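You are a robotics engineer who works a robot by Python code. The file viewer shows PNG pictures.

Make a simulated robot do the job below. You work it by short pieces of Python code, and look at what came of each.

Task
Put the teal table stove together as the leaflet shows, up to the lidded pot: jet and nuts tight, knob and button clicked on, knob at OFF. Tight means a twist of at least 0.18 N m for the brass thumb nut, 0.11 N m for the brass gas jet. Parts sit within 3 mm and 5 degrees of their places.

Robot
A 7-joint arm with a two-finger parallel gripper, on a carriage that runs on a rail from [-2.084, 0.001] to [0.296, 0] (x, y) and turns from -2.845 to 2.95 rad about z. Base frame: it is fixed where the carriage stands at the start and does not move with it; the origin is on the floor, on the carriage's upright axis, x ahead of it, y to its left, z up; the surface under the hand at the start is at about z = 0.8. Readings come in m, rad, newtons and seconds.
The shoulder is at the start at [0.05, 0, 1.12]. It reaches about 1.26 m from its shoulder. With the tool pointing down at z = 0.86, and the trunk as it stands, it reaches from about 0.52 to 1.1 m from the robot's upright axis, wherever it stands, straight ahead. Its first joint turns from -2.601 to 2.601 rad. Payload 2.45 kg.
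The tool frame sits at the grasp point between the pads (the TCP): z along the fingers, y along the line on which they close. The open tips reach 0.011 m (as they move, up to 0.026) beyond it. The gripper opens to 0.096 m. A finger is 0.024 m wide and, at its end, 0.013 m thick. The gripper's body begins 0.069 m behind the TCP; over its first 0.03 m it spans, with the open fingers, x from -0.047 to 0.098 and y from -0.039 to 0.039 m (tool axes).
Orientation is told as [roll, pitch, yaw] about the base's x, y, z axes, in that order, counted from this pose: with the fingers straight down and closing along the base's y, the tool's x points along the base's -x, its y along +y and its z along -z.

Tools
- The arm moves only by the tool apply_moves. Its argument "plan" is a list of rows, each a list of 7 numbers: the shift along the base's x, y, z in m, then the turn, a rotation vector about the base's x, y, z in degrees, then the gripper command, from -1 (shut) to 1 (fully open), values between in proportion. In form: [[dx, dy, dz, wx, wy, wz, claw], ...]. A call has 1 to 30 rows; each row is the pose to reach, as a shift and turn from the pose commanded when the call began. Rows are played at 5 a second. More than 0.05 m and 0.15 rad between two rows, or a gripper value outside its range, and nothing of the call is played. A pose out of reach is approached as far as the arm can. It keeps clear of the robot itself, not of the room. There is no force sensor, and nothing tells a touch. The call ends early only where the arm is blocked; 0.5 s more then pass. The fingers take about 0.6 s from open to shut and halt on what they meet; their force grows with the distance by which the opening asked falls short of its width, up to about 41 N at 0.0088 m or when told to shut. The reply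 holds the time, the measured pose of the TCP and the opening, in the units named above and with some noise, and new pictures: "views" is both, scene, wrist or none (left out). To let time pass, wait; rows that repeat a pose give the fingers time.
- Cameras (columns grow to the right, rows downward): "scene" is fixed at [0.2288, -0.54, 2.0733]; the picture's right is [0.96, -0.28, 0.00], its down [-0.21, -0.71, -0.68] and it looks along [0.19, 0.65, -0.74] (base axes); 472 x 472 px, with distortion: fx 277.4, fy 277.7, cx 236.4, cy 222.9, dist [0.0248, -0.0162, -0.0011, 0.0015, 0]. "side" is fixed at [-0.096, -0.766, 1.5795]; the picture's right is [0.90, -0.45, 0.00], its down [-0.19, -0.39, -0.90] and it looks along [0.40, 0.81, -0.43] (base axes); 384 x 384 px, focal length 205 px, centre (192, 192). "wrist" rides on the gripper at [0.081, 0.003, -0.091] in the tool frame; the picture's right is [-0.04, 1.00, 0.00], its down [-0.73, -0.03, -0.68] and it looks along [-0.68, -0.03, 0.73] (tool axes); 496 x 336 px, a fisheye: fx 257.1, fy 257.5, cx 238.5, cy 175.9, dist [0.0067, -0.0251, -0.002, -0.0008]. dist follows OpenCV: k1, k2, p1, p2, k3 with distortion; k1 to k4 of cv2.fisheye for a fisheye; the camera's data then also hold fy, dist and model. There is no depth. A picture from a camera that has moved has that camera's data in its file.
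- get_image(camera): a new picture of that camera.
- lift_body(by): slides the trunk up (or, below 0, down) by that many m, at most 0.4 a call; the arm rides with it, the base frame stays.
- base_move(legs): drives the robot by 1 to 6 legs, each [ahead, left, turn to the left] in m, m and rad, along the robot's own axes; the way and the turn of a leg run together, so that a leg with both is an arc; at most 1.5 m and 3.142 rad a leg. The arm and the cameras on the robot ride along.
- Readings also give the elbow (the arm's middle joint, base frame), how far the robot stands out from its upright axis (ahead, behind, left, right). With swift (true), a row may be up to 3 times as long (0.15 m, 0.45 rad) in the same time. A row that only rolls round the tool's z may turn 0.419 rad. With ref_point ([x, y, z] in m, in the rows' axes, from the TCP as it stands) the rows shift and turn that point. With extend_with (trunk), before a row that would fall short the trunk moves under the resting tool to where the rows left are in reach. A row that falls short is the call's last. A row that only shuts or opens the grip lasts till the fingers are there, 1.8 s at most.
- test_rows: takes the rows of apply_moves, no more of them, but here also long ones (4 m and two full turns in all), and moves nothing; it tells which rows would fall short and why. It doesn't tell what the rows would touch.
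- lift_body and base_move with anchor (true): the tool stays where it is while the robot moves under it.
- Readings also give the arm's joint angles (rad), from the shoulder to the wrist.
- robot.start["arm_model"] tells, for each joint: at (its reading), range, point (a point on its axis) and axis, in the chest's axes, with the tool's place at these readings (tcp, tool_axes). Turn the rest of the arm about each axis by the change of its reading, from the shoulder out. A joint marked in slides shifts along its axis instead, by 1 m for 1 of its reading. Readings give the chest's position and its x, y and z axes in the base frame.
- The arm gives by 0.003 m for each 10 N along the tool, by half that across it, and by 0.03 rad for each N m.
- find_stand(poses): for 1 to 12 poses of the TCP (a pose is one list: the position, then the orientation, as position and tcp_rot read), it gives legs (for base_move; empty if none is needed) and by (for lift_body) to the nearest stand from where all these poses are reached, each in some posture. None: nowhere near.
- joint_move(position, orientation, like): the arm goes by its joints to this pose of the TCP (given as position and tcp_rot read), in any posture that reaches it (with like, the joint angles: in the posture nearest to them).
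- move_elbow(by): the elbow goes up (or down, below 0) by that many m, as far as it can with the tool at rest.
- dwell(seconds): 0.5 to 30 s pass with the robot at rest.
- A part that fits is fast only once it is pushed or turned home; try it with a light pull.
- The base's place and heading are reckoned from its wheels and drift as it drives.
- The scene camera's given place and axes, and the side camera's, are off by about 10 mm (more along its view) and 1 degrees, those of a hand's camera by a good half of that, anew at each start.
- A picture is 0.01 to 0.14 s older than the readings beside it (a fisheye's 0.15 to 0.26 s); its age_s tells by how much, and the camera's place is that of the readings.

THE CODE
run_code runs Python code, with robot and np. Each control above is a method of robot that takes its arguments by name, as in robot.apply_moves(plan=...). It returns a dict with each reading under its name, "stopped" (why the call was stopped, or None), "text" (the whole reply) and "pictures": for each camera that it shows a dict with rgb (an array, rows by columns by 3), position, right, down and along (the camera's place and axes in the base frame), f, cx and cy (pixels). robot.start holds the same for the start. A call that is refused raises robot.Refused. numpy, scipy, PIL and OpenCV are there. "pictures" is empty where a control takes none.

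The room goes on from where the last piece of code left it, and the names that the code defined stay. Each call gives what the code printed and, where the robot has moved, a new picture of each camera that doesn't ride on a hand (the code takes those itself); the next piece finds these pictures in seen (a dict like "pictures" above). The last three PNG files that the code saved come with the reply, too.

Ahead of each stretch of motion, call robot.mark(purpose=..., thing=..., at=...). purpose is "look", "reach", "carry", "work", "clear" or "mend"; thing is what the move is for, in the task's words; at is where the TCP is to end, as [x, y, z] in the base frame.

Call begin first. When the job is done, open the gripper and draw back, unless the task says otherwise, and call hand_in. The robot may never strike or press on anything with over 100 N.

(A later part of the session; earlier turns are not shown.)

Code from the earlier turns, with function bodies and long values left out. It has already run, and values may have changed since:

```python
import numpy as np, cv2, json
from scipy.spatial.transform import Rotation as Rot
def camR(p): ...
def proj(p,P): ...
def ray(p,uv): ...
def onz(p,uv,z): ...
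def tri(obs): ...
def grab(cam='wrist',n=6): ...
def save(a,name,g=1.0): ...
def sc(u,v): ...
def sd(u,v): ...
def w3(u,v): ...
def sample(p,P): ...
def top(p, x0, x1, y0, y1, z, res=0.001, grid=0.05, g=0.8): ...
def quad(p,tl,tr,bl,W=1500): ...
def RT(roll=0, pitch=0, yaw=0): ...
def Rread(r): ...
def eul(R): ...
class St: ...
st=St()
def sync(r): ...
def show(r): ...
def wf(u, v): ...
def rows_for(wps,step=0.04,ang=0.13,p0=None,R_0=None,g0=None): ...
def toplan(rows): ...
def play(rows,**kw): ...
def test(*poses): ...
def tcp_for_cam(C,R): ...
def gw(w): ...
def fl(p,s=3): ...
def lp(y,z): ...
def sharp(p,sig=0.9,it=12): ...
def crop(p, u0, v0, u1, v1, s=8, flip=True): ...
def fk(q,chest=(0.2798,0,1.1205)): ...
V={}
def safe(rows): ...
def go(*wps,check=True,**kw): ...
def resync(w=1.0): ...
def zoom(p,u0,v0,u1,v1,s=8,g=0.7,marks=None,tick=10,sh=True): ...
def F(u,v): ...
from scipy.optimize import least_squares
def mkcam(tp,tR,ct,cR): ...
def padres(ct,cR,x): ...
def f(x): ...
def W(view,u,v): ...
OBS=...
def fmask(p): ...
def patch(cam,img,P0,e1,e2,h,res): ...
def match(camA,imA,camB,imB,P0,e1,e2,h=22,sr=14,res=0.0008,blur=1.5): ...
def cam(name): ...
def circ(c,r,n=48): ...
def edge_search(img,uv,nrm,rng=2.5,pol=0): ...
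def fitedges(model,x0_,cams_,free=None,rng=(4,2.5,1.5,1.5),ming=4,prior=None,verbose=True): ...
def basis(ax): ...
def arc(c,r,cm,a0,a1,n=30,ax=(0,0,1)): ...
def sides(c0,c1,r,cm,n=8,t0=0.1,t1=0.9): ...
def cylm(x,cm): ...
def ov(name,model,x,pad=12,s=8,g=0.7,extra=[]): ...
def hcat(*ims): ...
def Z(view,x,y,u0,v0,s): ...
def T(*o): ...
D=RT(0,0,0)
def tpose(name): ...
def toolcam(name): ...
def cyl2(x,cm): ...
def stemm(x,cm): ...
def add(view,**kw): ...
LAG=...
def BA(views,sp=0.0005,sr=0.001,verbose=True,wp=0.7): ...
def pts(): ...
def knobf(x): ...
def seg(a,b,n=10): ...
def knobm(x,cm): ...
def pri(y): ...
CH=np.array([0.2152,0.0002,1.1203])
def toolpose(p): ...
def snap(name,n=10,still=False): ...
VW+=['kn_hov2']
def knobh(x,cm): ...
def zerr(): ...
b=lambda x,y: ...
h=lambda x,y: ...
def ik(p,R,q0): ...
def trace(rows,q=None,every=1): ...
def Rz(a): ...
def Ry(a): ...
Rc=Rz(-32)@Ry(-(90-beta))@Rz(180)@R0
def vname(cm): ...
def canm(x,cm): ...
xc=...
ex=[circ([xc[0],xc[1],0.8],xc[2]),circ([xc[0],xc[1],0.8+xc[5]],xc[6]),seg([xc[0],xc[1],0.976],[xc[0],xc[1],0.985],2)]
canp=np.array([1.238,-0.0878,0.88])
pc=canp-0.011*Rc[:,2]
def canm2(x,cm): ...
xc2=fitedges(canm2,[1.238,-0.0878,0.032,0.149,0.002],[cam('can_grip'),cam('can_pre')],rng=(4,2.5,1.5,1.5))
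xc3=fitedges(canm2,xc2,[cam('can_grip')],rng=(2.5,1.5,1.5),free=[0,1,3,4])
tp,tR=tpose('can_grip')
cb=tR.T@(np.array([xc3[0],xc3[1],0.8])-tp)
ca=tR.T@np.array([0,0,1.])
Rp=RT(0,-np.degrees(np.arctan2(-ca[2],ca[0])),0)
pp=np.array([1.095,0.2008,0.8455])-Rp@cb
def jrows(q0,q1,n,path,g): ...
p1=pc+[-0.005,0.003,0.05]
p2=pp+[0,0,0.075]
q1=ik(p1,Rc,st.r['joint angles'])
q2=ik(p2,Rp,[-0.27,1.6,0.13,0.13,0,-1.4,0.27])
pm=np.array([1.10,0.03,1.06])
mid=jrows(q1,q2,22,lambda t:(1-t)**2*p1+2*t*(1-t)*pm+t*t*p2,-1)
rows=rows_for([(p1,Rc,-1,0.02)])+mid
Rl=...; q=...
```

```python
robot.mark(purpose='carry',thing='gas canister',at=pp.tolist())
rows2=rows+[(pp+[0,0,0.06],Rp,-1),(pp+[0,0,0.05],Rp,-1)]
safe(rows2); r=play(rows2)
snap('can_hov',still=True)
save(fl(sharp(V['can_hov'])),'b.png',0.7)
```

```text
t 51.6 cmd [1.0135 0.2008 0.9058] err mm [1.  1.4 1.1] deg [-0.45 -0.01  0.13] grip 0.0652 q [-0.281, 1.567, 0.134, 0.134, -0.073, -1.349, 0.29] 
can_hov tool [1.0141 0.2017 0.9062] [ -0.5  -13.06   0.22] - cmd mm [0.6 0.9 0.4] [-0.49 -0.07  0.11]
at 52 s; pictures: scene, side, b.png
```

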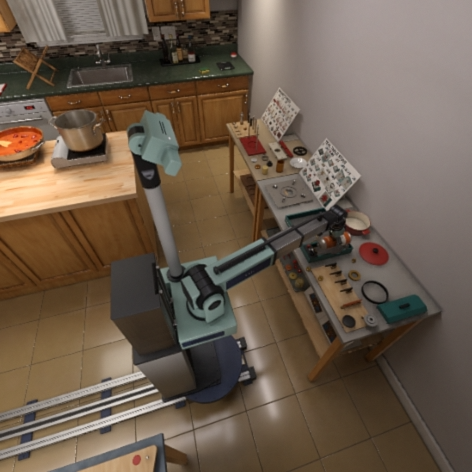

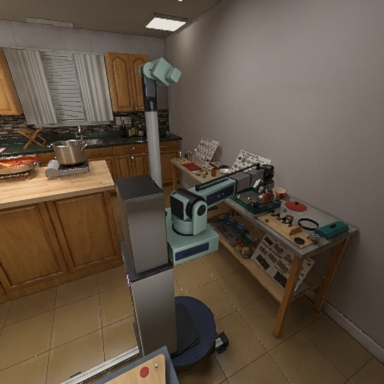

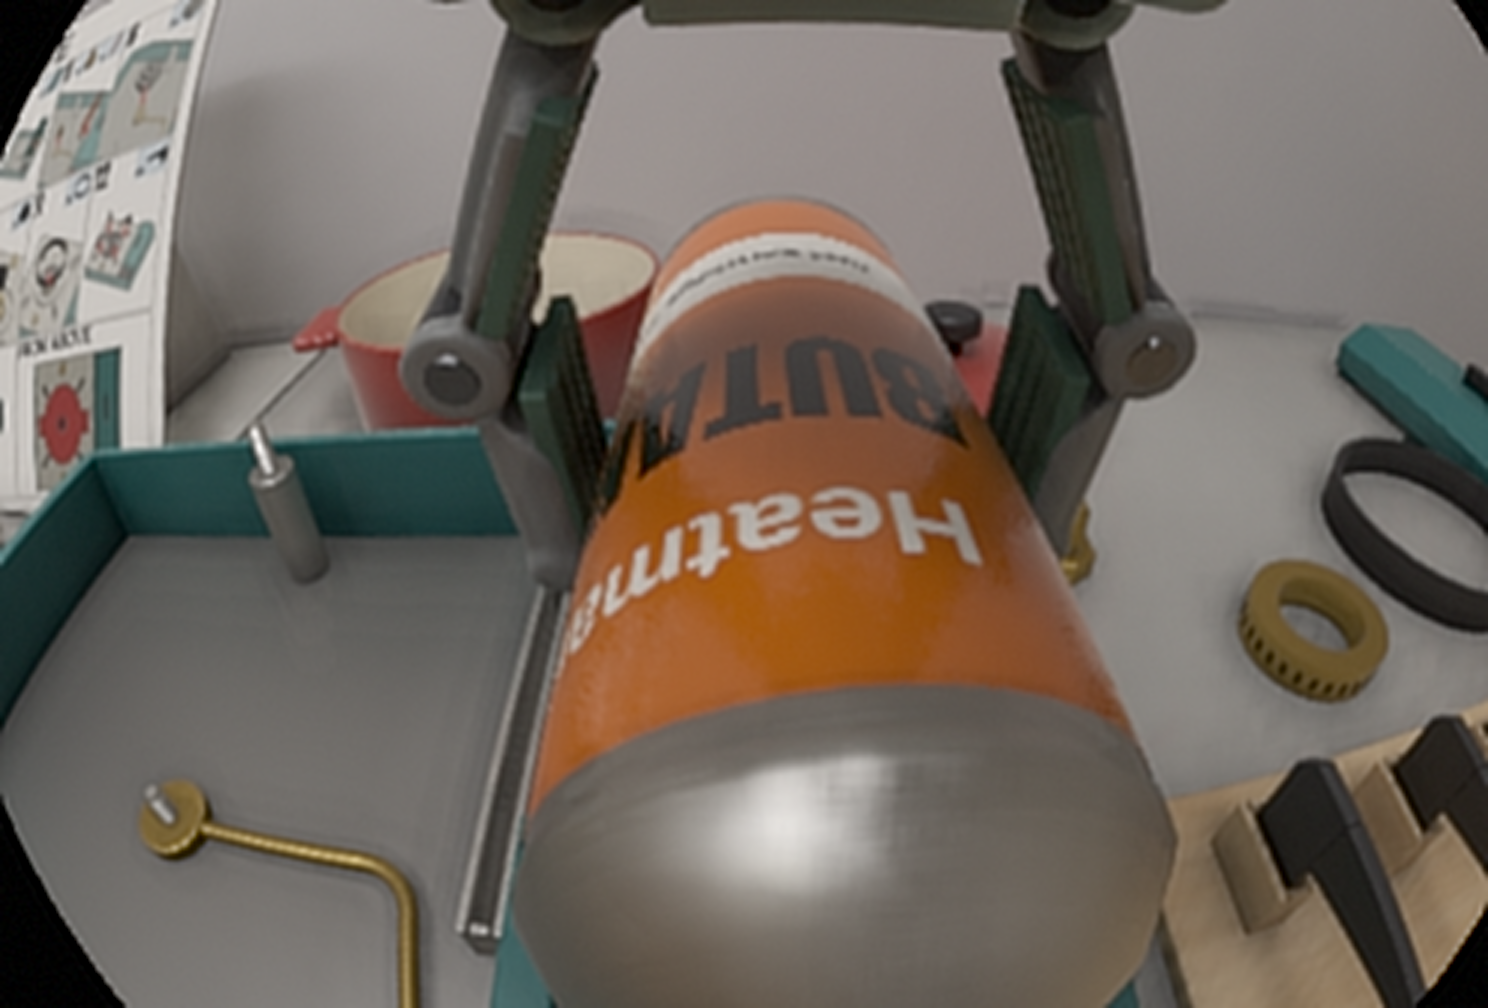

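```python
add('can_hov',rearstud=(254,431),jetstud=(151,792),bodyRL=(92,453))
VW+=['can_hov']; ct,cR,cs,PT=BA(VW,verbose=False)
tp,tR=tpose('can_hov'); print(ct,tp,eul(tR)); print({k:PT[k] for k in ['stopL','stopR','forkR_rearin','forkL_rearin','ribFL_top','ribFR_top','ribNR_top','jetstud','rearstud']})
print([np.round(proj(cs['can_hov'],PT[k])-uv,1) for k in OBS for v,uv in OBS[k] if v=='can_hov'])
print('base',tp+tR@cb,'collar',tp+tR@(cb+0.176*ca))
```

```text
[ 0.0854  0.008  -0.0832] [1.0141 0.2015 0.9061] [ -0.5149 -13.0606   0.2186]
{'stopL': array([1.0975, 0.221 , 0.8385]), 'stopR': array([1.0973, 0.1806, 0.8387]), 'forkR_rearin': array([0.9167, 0.1948, 0.8505]), 'forkL_rearin': array([0.9159, 0.208 , 0.8521]), 'ribFL_top': array([1.0701, 0.239 , 0.8499]), 'ribFR_top': array([1.0695, 0.1635, 0.8503]), 'ribNR_top': array([0.9611, 0.1633, 0.8502]), 'jetstud': array([0.9868, 0.3645, 0.8276]), 'rearstud': array([1.0954, 0.3644, 0.8686])}
[array([-0. , -0.2]), array([-0.5,  0.5]), array([ 0. , -0.4])]
base [1.0957 0.2015 0.8959] collar [0.9197 0.2015 0.8957]
at 52 s; pictures: none, as the robot has not moved
```

```python
pq=pp+[-0.0012,-0.0004,0]; Rq=Rot.from_rotvec(np.radians([0.4,0,-0.15])).as_matrix()@Rp
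r=go((pq+[0,0,0.034],Rq,-1,0.01),(pq+[0,0,0.012],Rq,-1,0.008)); print(zerr())
if zerr()<0.004:
    r=go((pq+[0,0,-0.003],Rq,-1,0.005)); print(zerr())
snap('can_in')
save(fl(sharp(V['can_in'])),'b.png',0.7)
```

```text
t 53.6 cmd [1.0123 0.2004 0.8678] err mm [-0.9  1.4  0.7] deg [-0.29  0.1   0.29] grip 0.0652 q [-0.279, 1.513, 0.134, 0.133, -0.061, -1.299, 0.29] 
-0.0001281378831180513
t 54.4 cmd [1.0123 0.2004 0.8528] err mm [-0.3 -0.3  5. ] deg [-0.29 -0.01  0.29] grip 0.0652 q [-0.278, 1.501, 0.134, 0.133, -0.063, -1.285, 0.288] 
0.005438047781719302
can_in tool [1.0114 0.2002 0.8581] [  0.06 -12.91   0.06] - cmd mm [-0.9 -0.2  5.3] [-0.34  0.08  0.23]
at 54 s; pictures: scene, side, b.png
```

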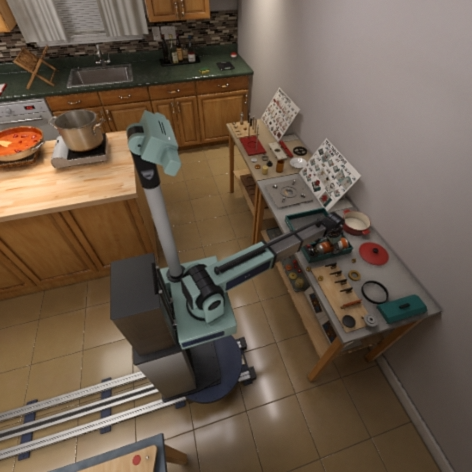

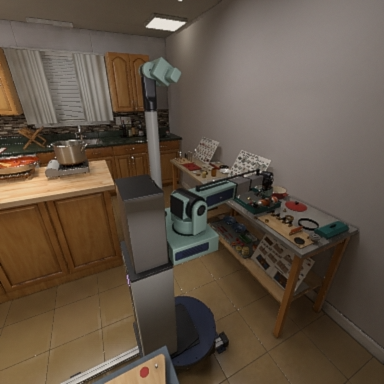

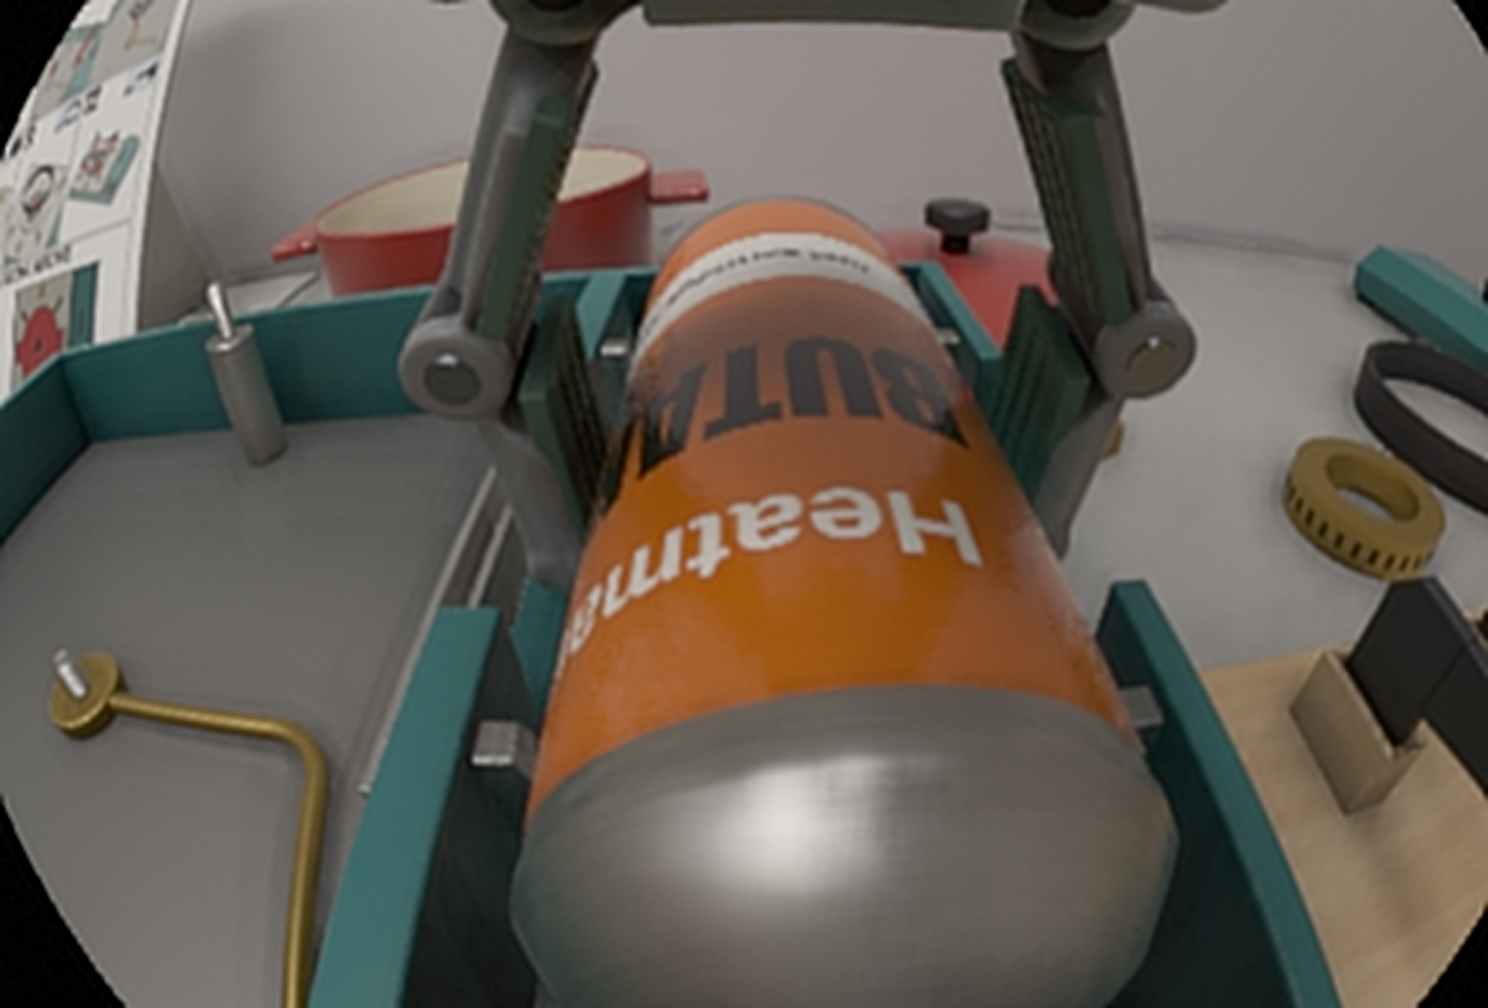

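```python
pr=pq+[0.002,0.0003,0.002]
r=go((pr-[0.001,0,0],Rq,-1),(pr,Rq,-1))
robot.mark(purpose='clear',thing='gas canister',at=[0.99,0.19,0.96])
r=go((pr,Rq,gw(0.078)),(pr+[-0.004,0,0.045],Rq,gw(0.08),0.02),([0.985,0.185,0.955],RT(0,-4,0),gw(0.07)))
snap('can_done',still=False)
save(fl(sharp(V['can_done'])),'b.png',0.7)
save(hcat(zoom(cam('can_grip'),0,0,200,240,4),zoom(cam('can_pre'),50,50,230,230,4)),'a.png')
```

```text
t 55.0 cmd [1.0143 0.2007 0.8578] err mm [-1.6 -1.2  1.5] deg [-0.4  -0.01  0.15] grip 0.0652 q [-0.278, 1.503, 0.134, 0.134, -0.065, -1.285, 0.29] 
t 57.0 cmd [0.985 0.185 0.955] err mm [ 0.1 -2.3 -1.5] deg [-0.   0.1  0. ] grip 0.0695 q [-0.253, 1.639, 0.136, 0.134, -0.017, -1.573, 0.253] 
can_done tool [0.985  0.1835 0.954 ] [-0.02 -3.86 -0.03] - cmd mm [ 0.  -1.5 -1. ] [-0.02  0.14 -0.04]
at 57 s; pictures: scene, side, b.png, a.png
```

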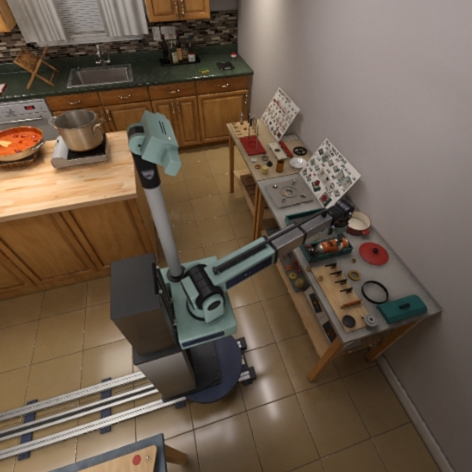

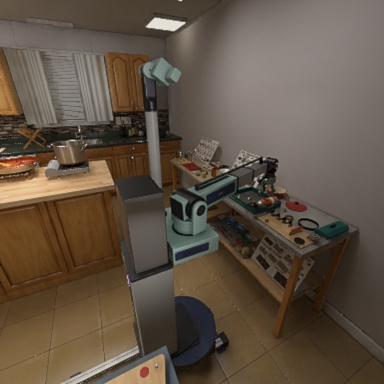

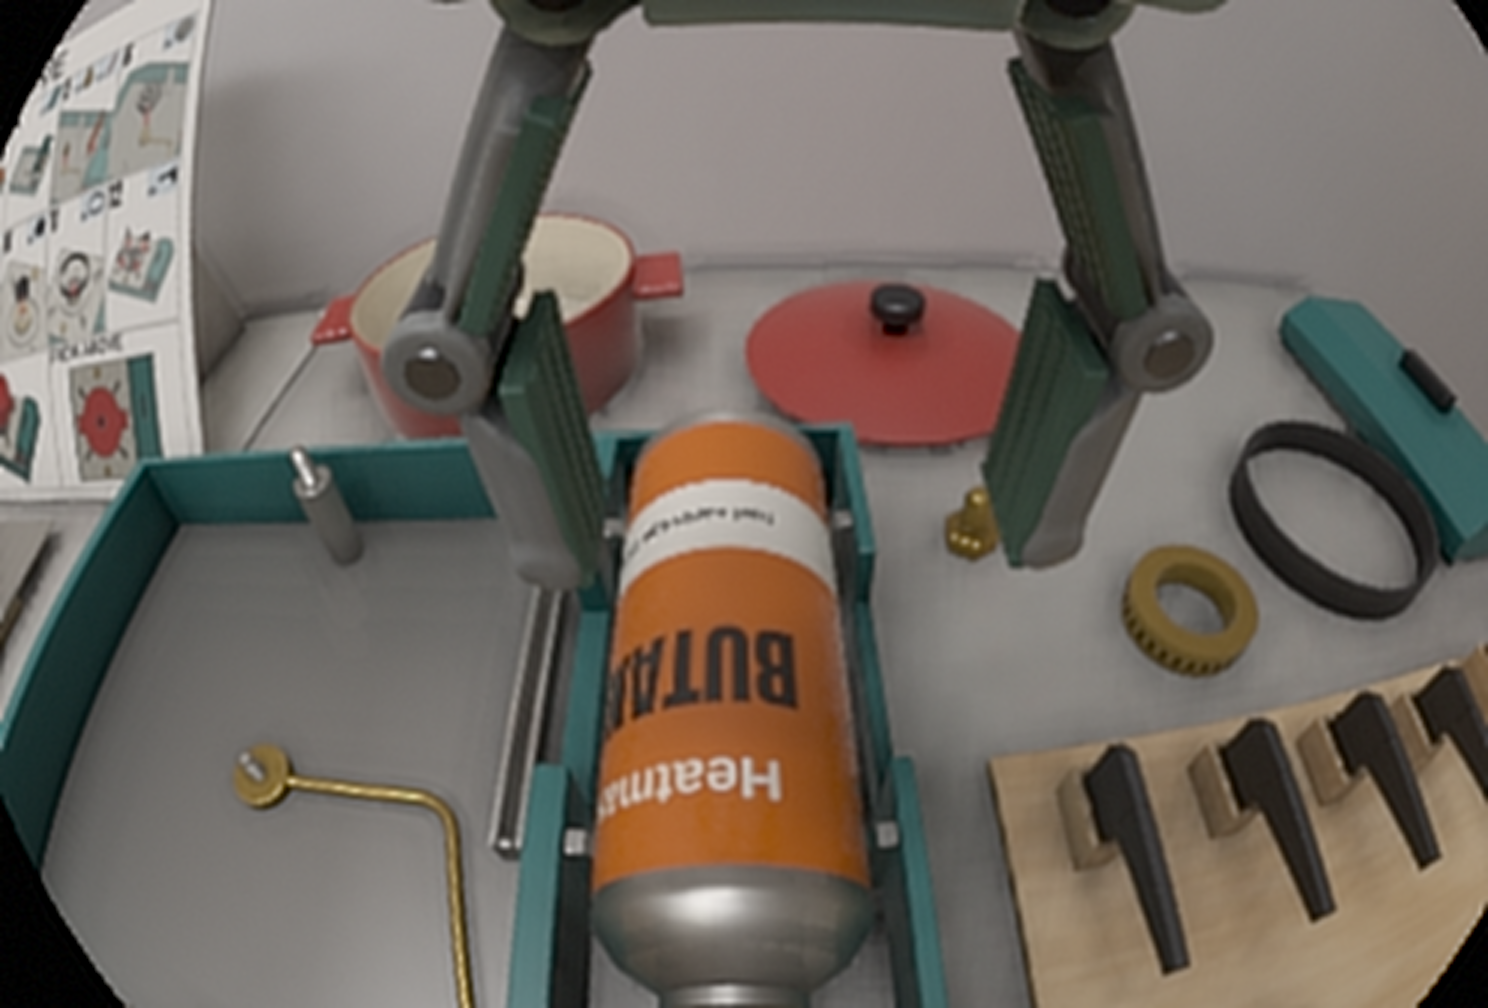

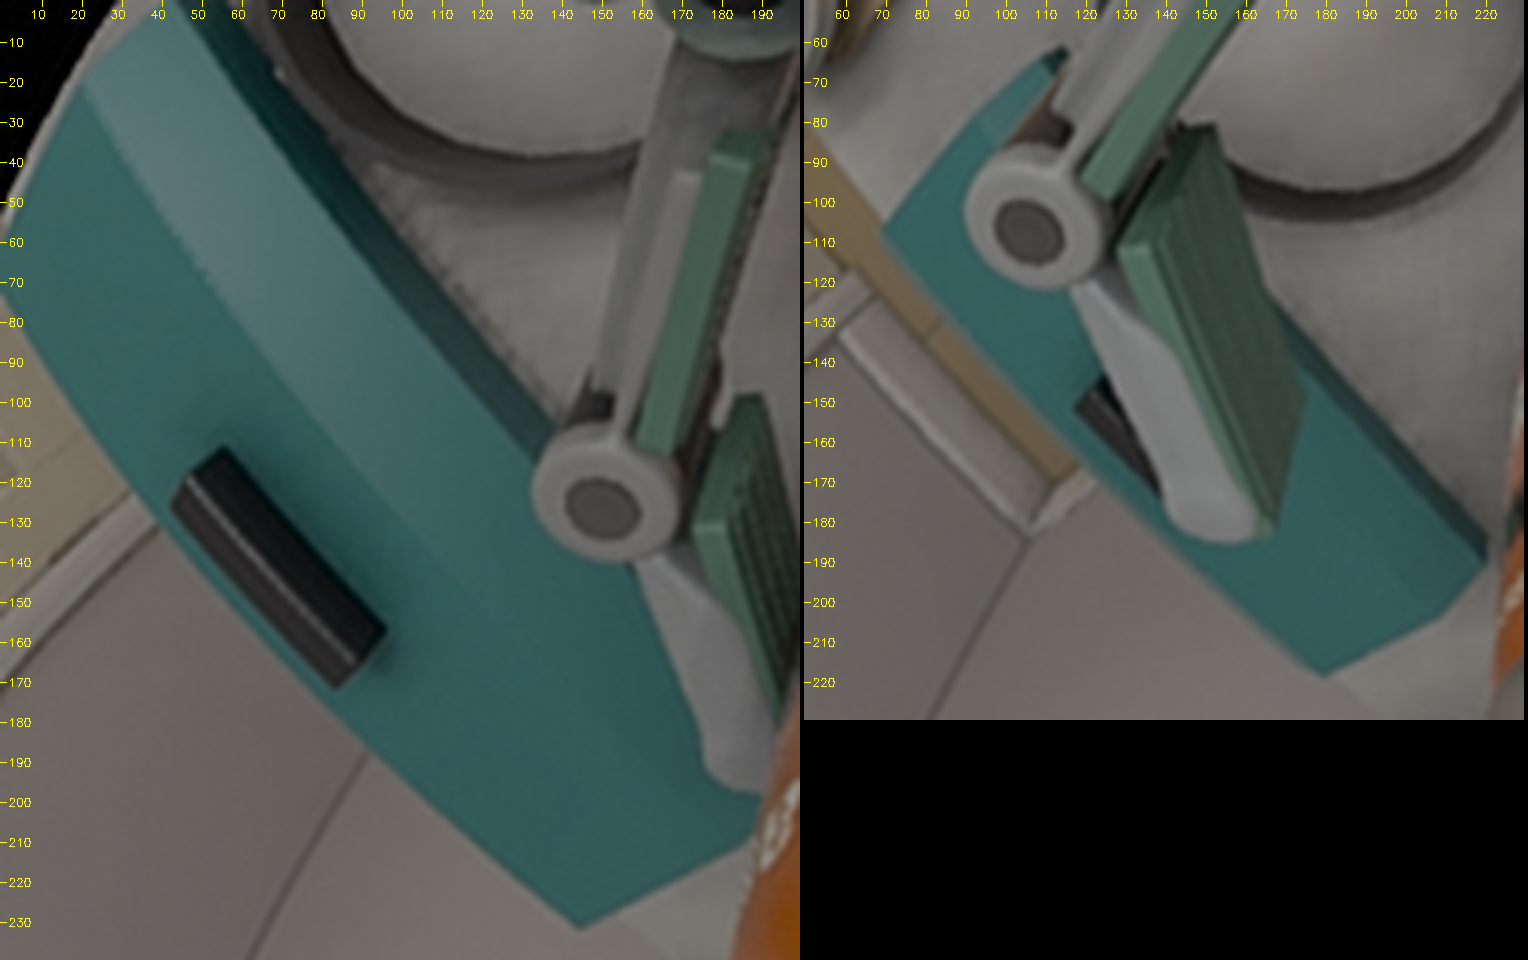

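```python
add('can_done',rearstud=(297,452),jetstud=(244,757),bodyRL=(141,461),bodyRR=(852,427),brl=(989,758),ribNR_top=(887,833),lidknob=(896,298),cutR_near_out=(912,759))
LAG['can_done']=[-0.025,-0.015,0.05]; VW+=['can_done']; ct,cR,cs,PT=BA(VW,verbose=False); print(tpose('can_done')[0])
def canl(x,cm):
    b=np.array([x[0],x[1],x[2]]); a=np.array([-1,x[3],0.]); z=lambda h:b+a*h
    return sides(z(0.02),z(0.14),0.0316,cm,n=20)+[arc(z(0.149),0.0316,cm,-60,60,ax=a),arc(z(0.0075),0.0316,cm,-50,50,ax=a)]
xl=fitedges(canl,[1.095,0.2,0.8478,0],[cam('can_done')],free=[0,1,3],rng=(4,2.5,1.5))
save(hcat(ov('can_done',canl,xl,s=4),zoom(cam('btn_grip'),300,0,440,80,7,0.6)),'a.png')
save(hcat(zoom(cam('B'),400,50,496,150,7,0.6),zoom(cam('btn_in'),410,30,496,130,7,0.6)),'b.png')
save(hcat(zoom(cam('kn_hov'),150,50,270,120,6,0.6),zoom(cam('C'),285,10,400,110,6,0.6)),'c.png')
```

```text
[0.9856 0.1842 0.9543]
fit [1.0948 0.1986 0.8478 0.0117] med res px 0.46 n 100
at 57 s; pictures: a.png, b.png, c.png
```

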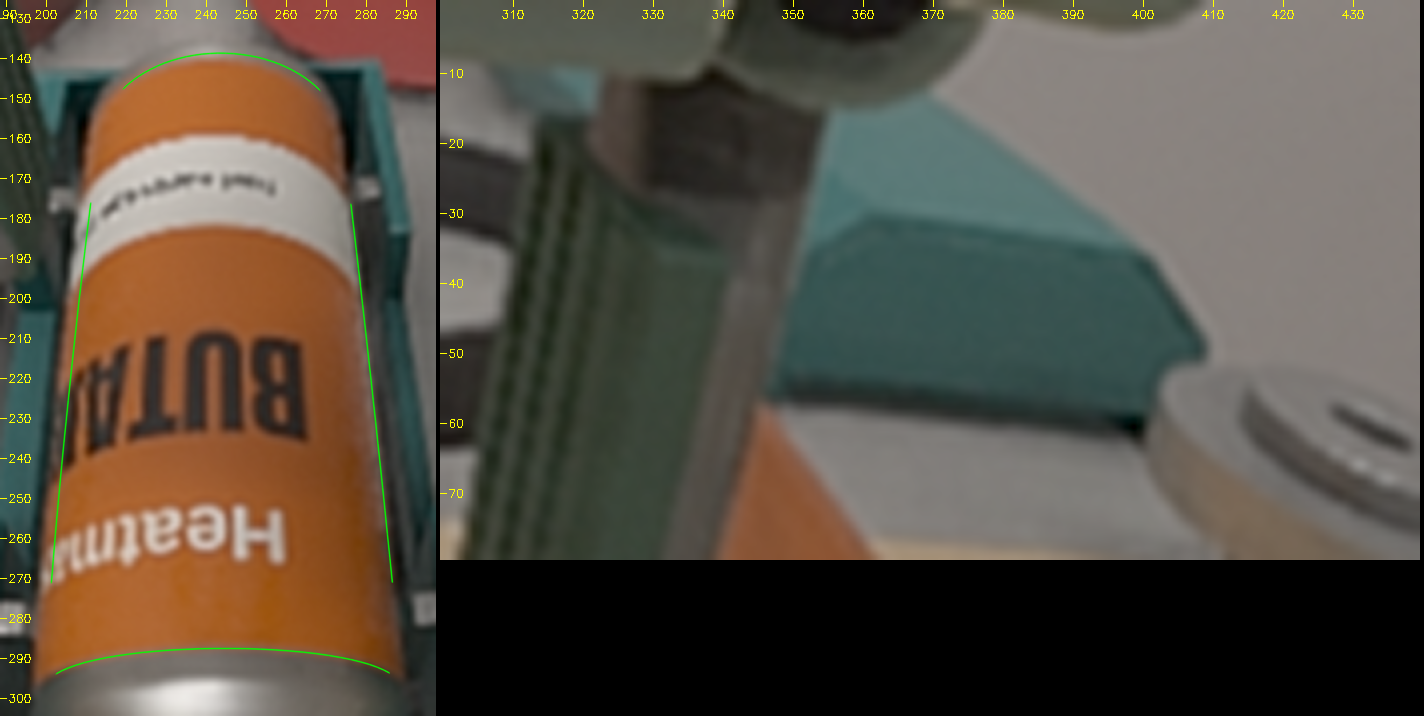

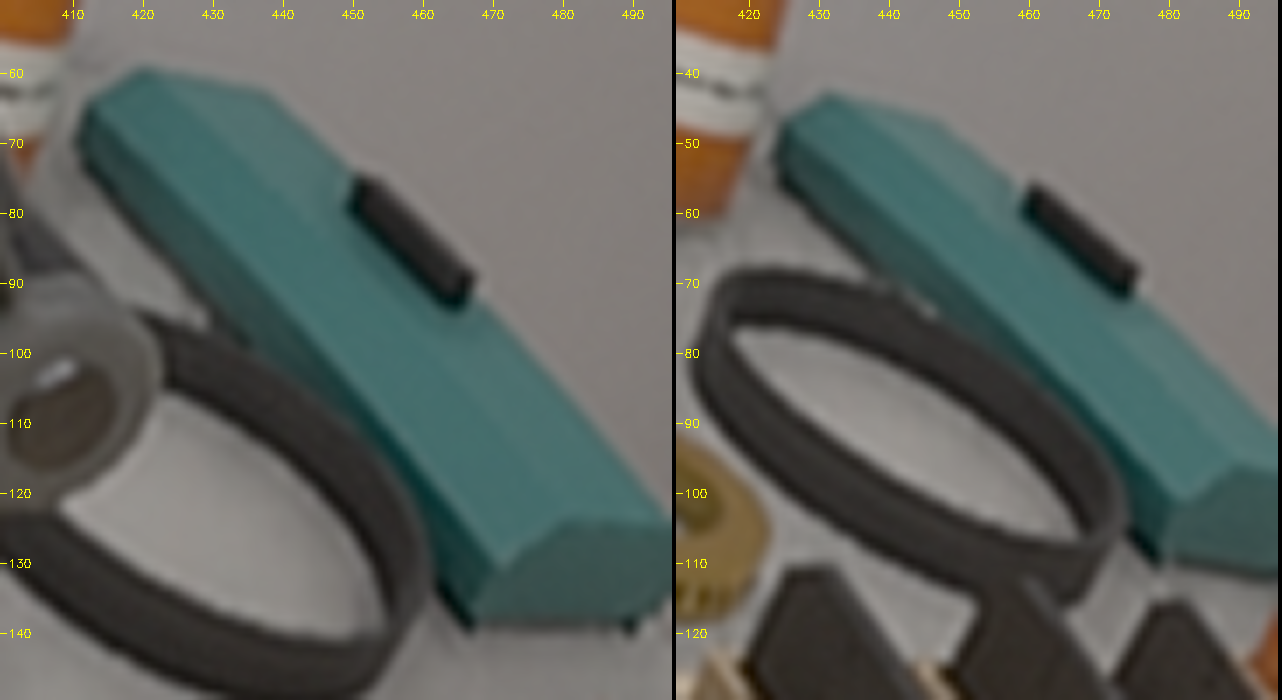

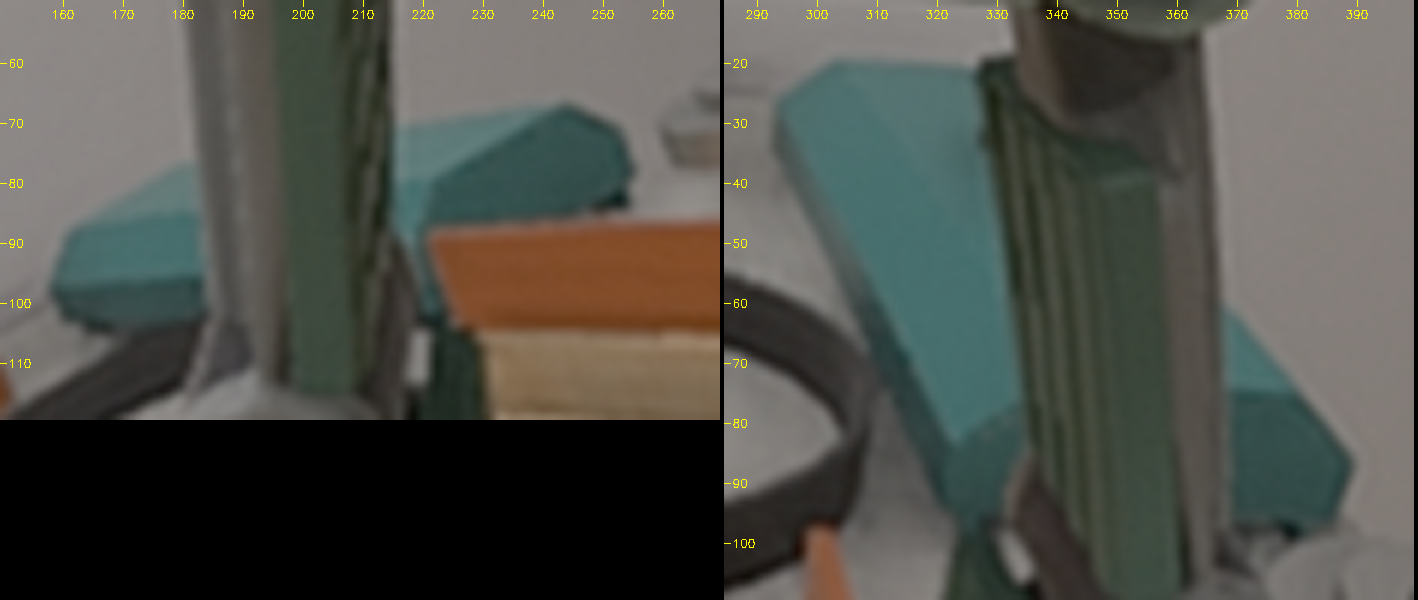

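```python
def covpt(x,n):
    cx,cy,yaw,L,Wd,Wt,z0,z1,z2,hx,hl,hw,z3=x
    sx={'r':1,'f':-1}[n[1]]; sy={'l':1,'r':-1}[n[2]]
    loc={'t':(sx*L/2,sy*Wt/2,z2),'s':(sx*L/2,sy*Wd/2,z1),'b':(sx*L/2,sy*Wd/2,z0),'h':(hx+sx*hl/2,sy*hw/2,z3),'g':(hx+sx*hl/2,sy*hw/2,z2)}[n[0]]
    c,s=np.cos(yaw),np.sin(yaw); return np.array([cx+c*loc[0]-s*loc[1],cy+s*loc[0]+c*loc[1],loc[2]])
CO=[]
def lab(view,u0,v0,s,off,**kw):
    return [(n,)+Z(view,x-off,y,u0,v0,s) for n,(x,y) in kw.items()]
CO+=lab('B',400,50,7,0,trl=(146,67),trr=(268,93),srl=(84,108),tfl=(562,521),sfl=(503,573),bfl=(475,620))
CO+=lab('btn_in',410,30,7,676,trl=(829,93),trr=(938,122),srl=(781,129),tfl=(1231,466),sfl=(1181,511),bfl=(1166,552))
CO+=lab('btn_grip',300,0,7,440,tfl=(871,216),tfr=(1147,256),sfr=(1208,350))
CO+=lab('C',285,10,6,724,trl=(836,61),srl=(777,106),sfl=(957,446),tfr=(1296,393),sfr=(1354,465),bfr=(1337,520))
CO+=lab('can_grip',0,0,4,0,trr=(581,930),tfl=(82,80),gfl=(226,446),hfl=(189,477),hfr=(171,506),grl=(386,630),hrl=(356,663),hrr=(336,690))
CO+=lab('can_pre',50,50,4,804,tfr=(881,232),trr=(1324,679),trl=(1440,619),srl=(1487,566),bfl=(1063,47),hfr=(1075,408))
CO+=lab('kn_hov',150,50,6,0,tfr=(567,103),tfl=(432,180),sfr=(621,134),trl=(68,231),srl=(51,286))
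def fitpts(fn,x0_,obs,free=None,prior=None):
    x=np.array(x0_,float); free=list(range(len(x))) if free is None else free; cm={v:cam(v) for _,v,_ in obs}
    def f(z):
        y=x.copy(); y[free]=z; r=[proj(cm[v],fn(y,n))-uv for n,v,uv in obs]
        if prior is not None: r.append(np.atleast_1d(prior(y)))
        return np.concatenate(r)
    s=least_squares(f,x[free],loss='soft_l1',f_scale=0.7,x_scale='jac'); x[free]=s.x
    print('fit',x); print([(n,v,np.round(s.fun[2*i:2*i+2],1).tolist()) for i,(n,v,_) in enumerate(obs) if np.abs(s.fun[2*i:2*i+2]).max()>1],'med',np.median(np.abs(s.fun)))
    return x
xcov=fitpts(covpt,[1.16,-0.21,0,0.21,0.09,0.05,0.805,0.82,0.84,0,0.05,0.008,0.85],CO)
print(np.degrees(xcov[2]))
save(hcat(zoom(cam('A'),60,95,140,160,12,0.7),zoom(cam('W2'),220,280,370,336,5,0.7)),'a.png')
save(zoom(cam('W1'),85,220,175,285,14,0.7),'b.png')
```

```text
fit [ 1.1625 -0.2075 -0.0032  0.2105  0.0878  0.0539  0.8066  0.8206  0.8365 -0.0005  0.0482  0.0088  0.8499]
[('sfl', 'B', [1.2, 0.7]), ('bfl', 'btn_in', [1.6, 0.3]), ('tfr', 'C', [-1.5, -0.5]), ('grl', 'can_grip', [-0.4, 1.1])] med 0.39877737387801915
-0.1815036956757641
at 57 s; pictures: a.png, b.png
```

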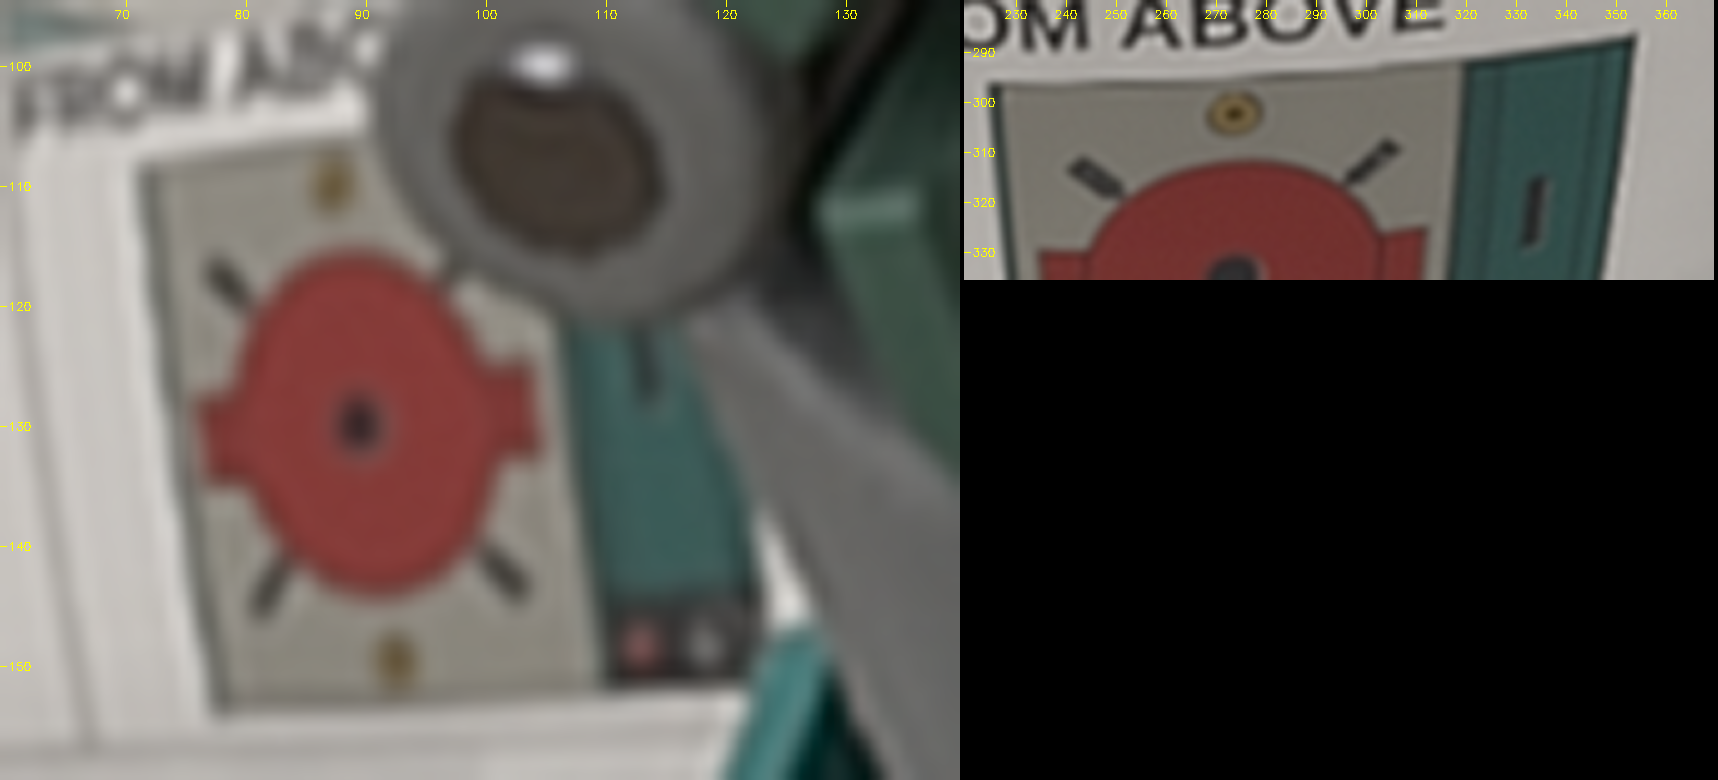

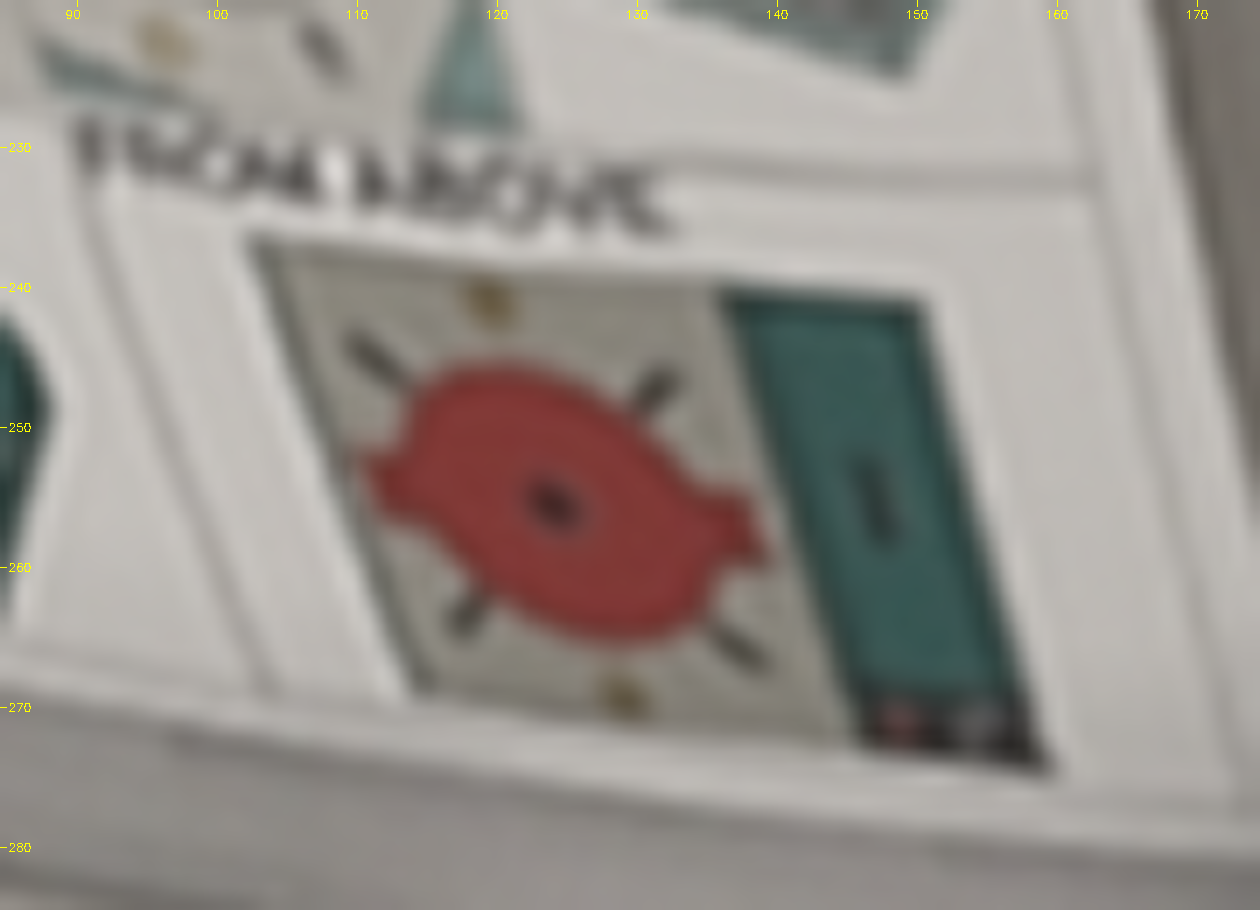

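```python
robot.mark(purpose='reach',thing='canister cover',at=[1.162,-0.2075,0.864])
r=go(([1.05,-0.05,0.945],D,gw(0.045)),([1.105,-0.20,0.915],D,gw(0.035)))
snap('cov_pre',still=True)
def covm(x,cm):
    g=lambda a,b,n=12,t=0.08:(lambda p,q:seg(p+(q-p)*t,q-(q-p)*t,n))(covpt(x,a),covpt(x,b))
    return [g('tfl','tfr'),g('sfl','tfl'),g('sfr','tfr'),g('bfl','bfr'),g('sfl','srl'),g('sfr','srr'),g('trl','trr'),g('hfl','hrl'),g('hfr','hrr'),g('hrl','hrr'),g('gfl','gfr')]
save(ov('cov_pre',covm,xcov,s=5,pad=15),'a.png')
save(fl(sharp(V['cov_pre'])),'b.png',0.7)
```

```text
t 60.4 cmd [ 1.105 -0.2    0.915] err mm [ 0.6 -0.2  1.2] deg [-0.11 -0.06  0.29] grip 0.0352 q [0.234, 1.587, 0.202, 0.201, -0.002, -1.583, -0.236] 
cov_pre tool [ 1.1052 -0.1998  0.9168] [-0.18  0.02  0.21] - cmd mm [0.2 0.2 1.8] [-0.18  0.02  0.21]
at 61 s; pictures: scene, side, a.png, b.png
```

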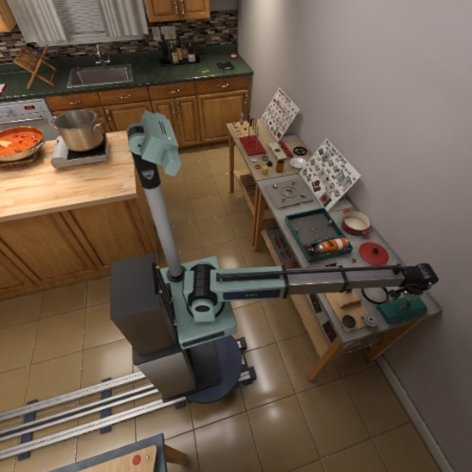

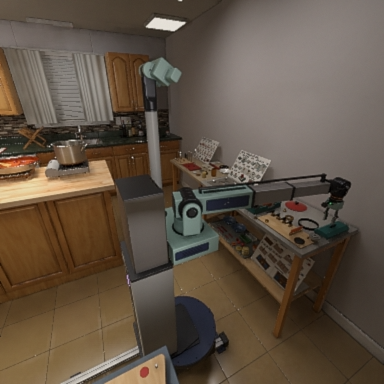

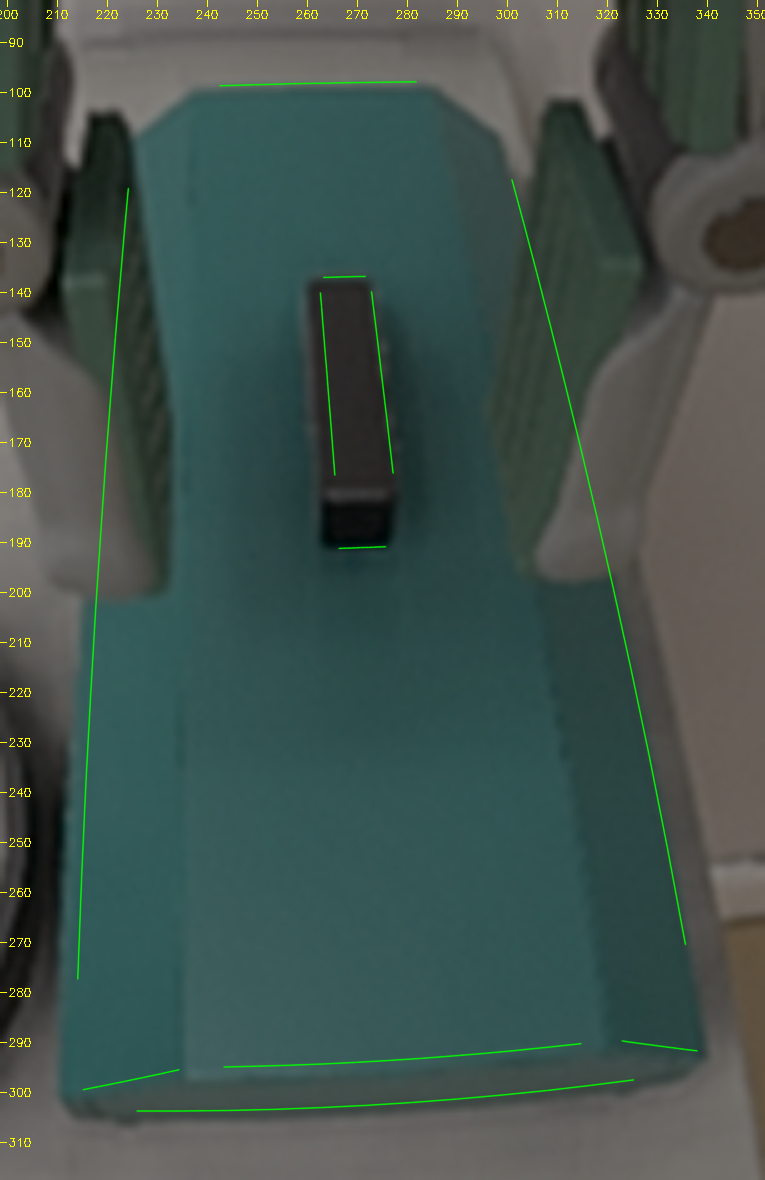

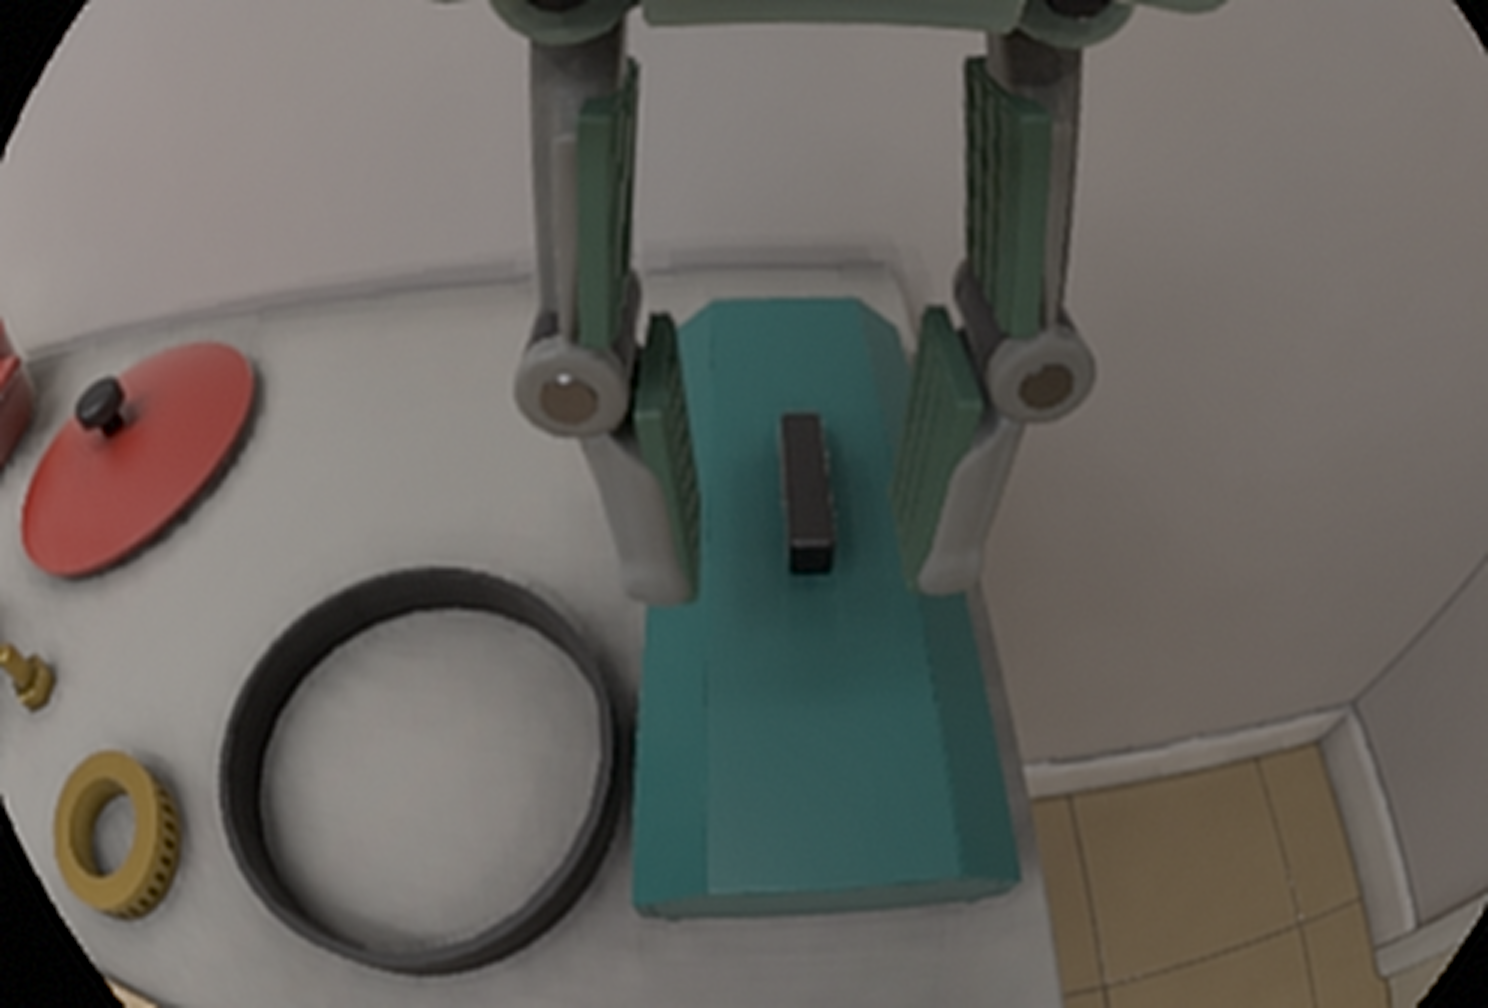

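```python
def lab3(view,**kw): return [(n,)+W(view,u,v) for n,(u,v) in kw.items()]
CO2=lab3('cov_pre',trl=(712,299),trr=(857,297),srl=(678,327),srr=(896,327),tfl=(709,892),tfr=(963,877),sfl=(633,903),sfr=(1020,879),bfl=(641,912),bfr=(1003,895),hrl=(780,415),hrr=(820,413),hfl=(789,543),hfr=(834,542),gfl=(791,573),gfr=(832,572))
add('cov_pre',lidknob=(98,402),jettop=(7,655))
add('can_hov',lidknob=(953,316))
VW+=['cov_pre']; ct,cR,cs,PT=BA(VW,verbose=False); print(tpose('cov_pre')[0])
xcov=fitpts(covpt,xcov,CO+CO2+CO2); print(np.degrees(xcov[2]))
pc=np.array([xcov[0]+xcov[9],xcov[1],xcov[8]+0.0025+0.025]); Rc=RT(0,0,np.degrees(xcov[2])-0.2)
robot.mark(purpose='reach',thing='canister cover',at=pc.tolist())
r=go((pc+[-0.006,0,0.02],Rc,gw(0.032),0.03),(pc+[0,0,0.003],Rc,gw(0.03)),(pc,Rc,gw(0.022)),(None,None,-1))
snap('cov_grip')
save(ov('cov_grip',covm,xcov,s=4,pad=15),'a.png')
```

```text
[ 1.1054 -0.1998  0.917 ]
fit [ 1.1618 -0.2068 -0.0058  0.211   0.0887  0.0537  0.8076  0.8217  0.8367  0.0003  0.0475  0.0107  0.8499]
[('srl', 'B', [0.2, 1.3]), ('sfl', 'B', [1.2, 1.0]), ('bfl', 'B', [0.9, 1.1]), ('srl', 'btn_in', [0.6, 1.2]), ('sfl', 'btn_in', [0.6, 1.1]), ('bfl', 'btn_in', [1.5, 0.6]), ('tfr', 'C', [-1.2, -0.6]), ('tfl', 'can_grip', [-0.1, 1.1]), ('gfl', 'can_grip', [-1.5, 0.7]), ('hfl', 'can_grip', [-1.0, 0.5]), ('grl', 'can_grip', [-1.0, 2.0]), ('tfr', 'can_pre', [0.3, 1.9]), ('bfl', 'can_pre', [0.8, 1.1]), ('sfr', 'kn_hov', [-0.3, 1.1]), ('trl', 'cov_pre', [-1.4, 0.3]), ('srl', 'cov_pre', [1.4, -1.5]), ('bfl', 'cov_pre', [-1.1, -1.0]), ('hrl', 'cov_pre', [-1.0, 0.4]), ('hfl', 'cov_pre', [-1.0, 0.1]), ('trl', 'cov_pre', [-1.4, 0.3]), ('srl', 'cov_pre', [1.4, -1.5]), ('bfl', 'cov_pre', [-1.1, -1.0]), ('hrl', 'cov_pre', [-1.0, 0.4]), ('hfl', 'cov_pre', [-1.0, 0.1])] med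 0.45113311653742016
-0.33138432366463494
t 62.9 cmd [ 1.1621 -0.2068  0.8642] err mm [-0.6  0.5  1.5] deg [-0.29  0.12  0.13] grip 0.0119 q [0.227, 1.529, 0.232, 0.23, -0.003, -1.529, -0.218] 
cov_grip tool [ 1.1621 -0.2068  0.8652] [-0.21  0.07 -0.45] - cmd mm [0. 0. 1.] [-0.21  0.07  0.08]
at 63 s; pictures: scene, side, a.png
```

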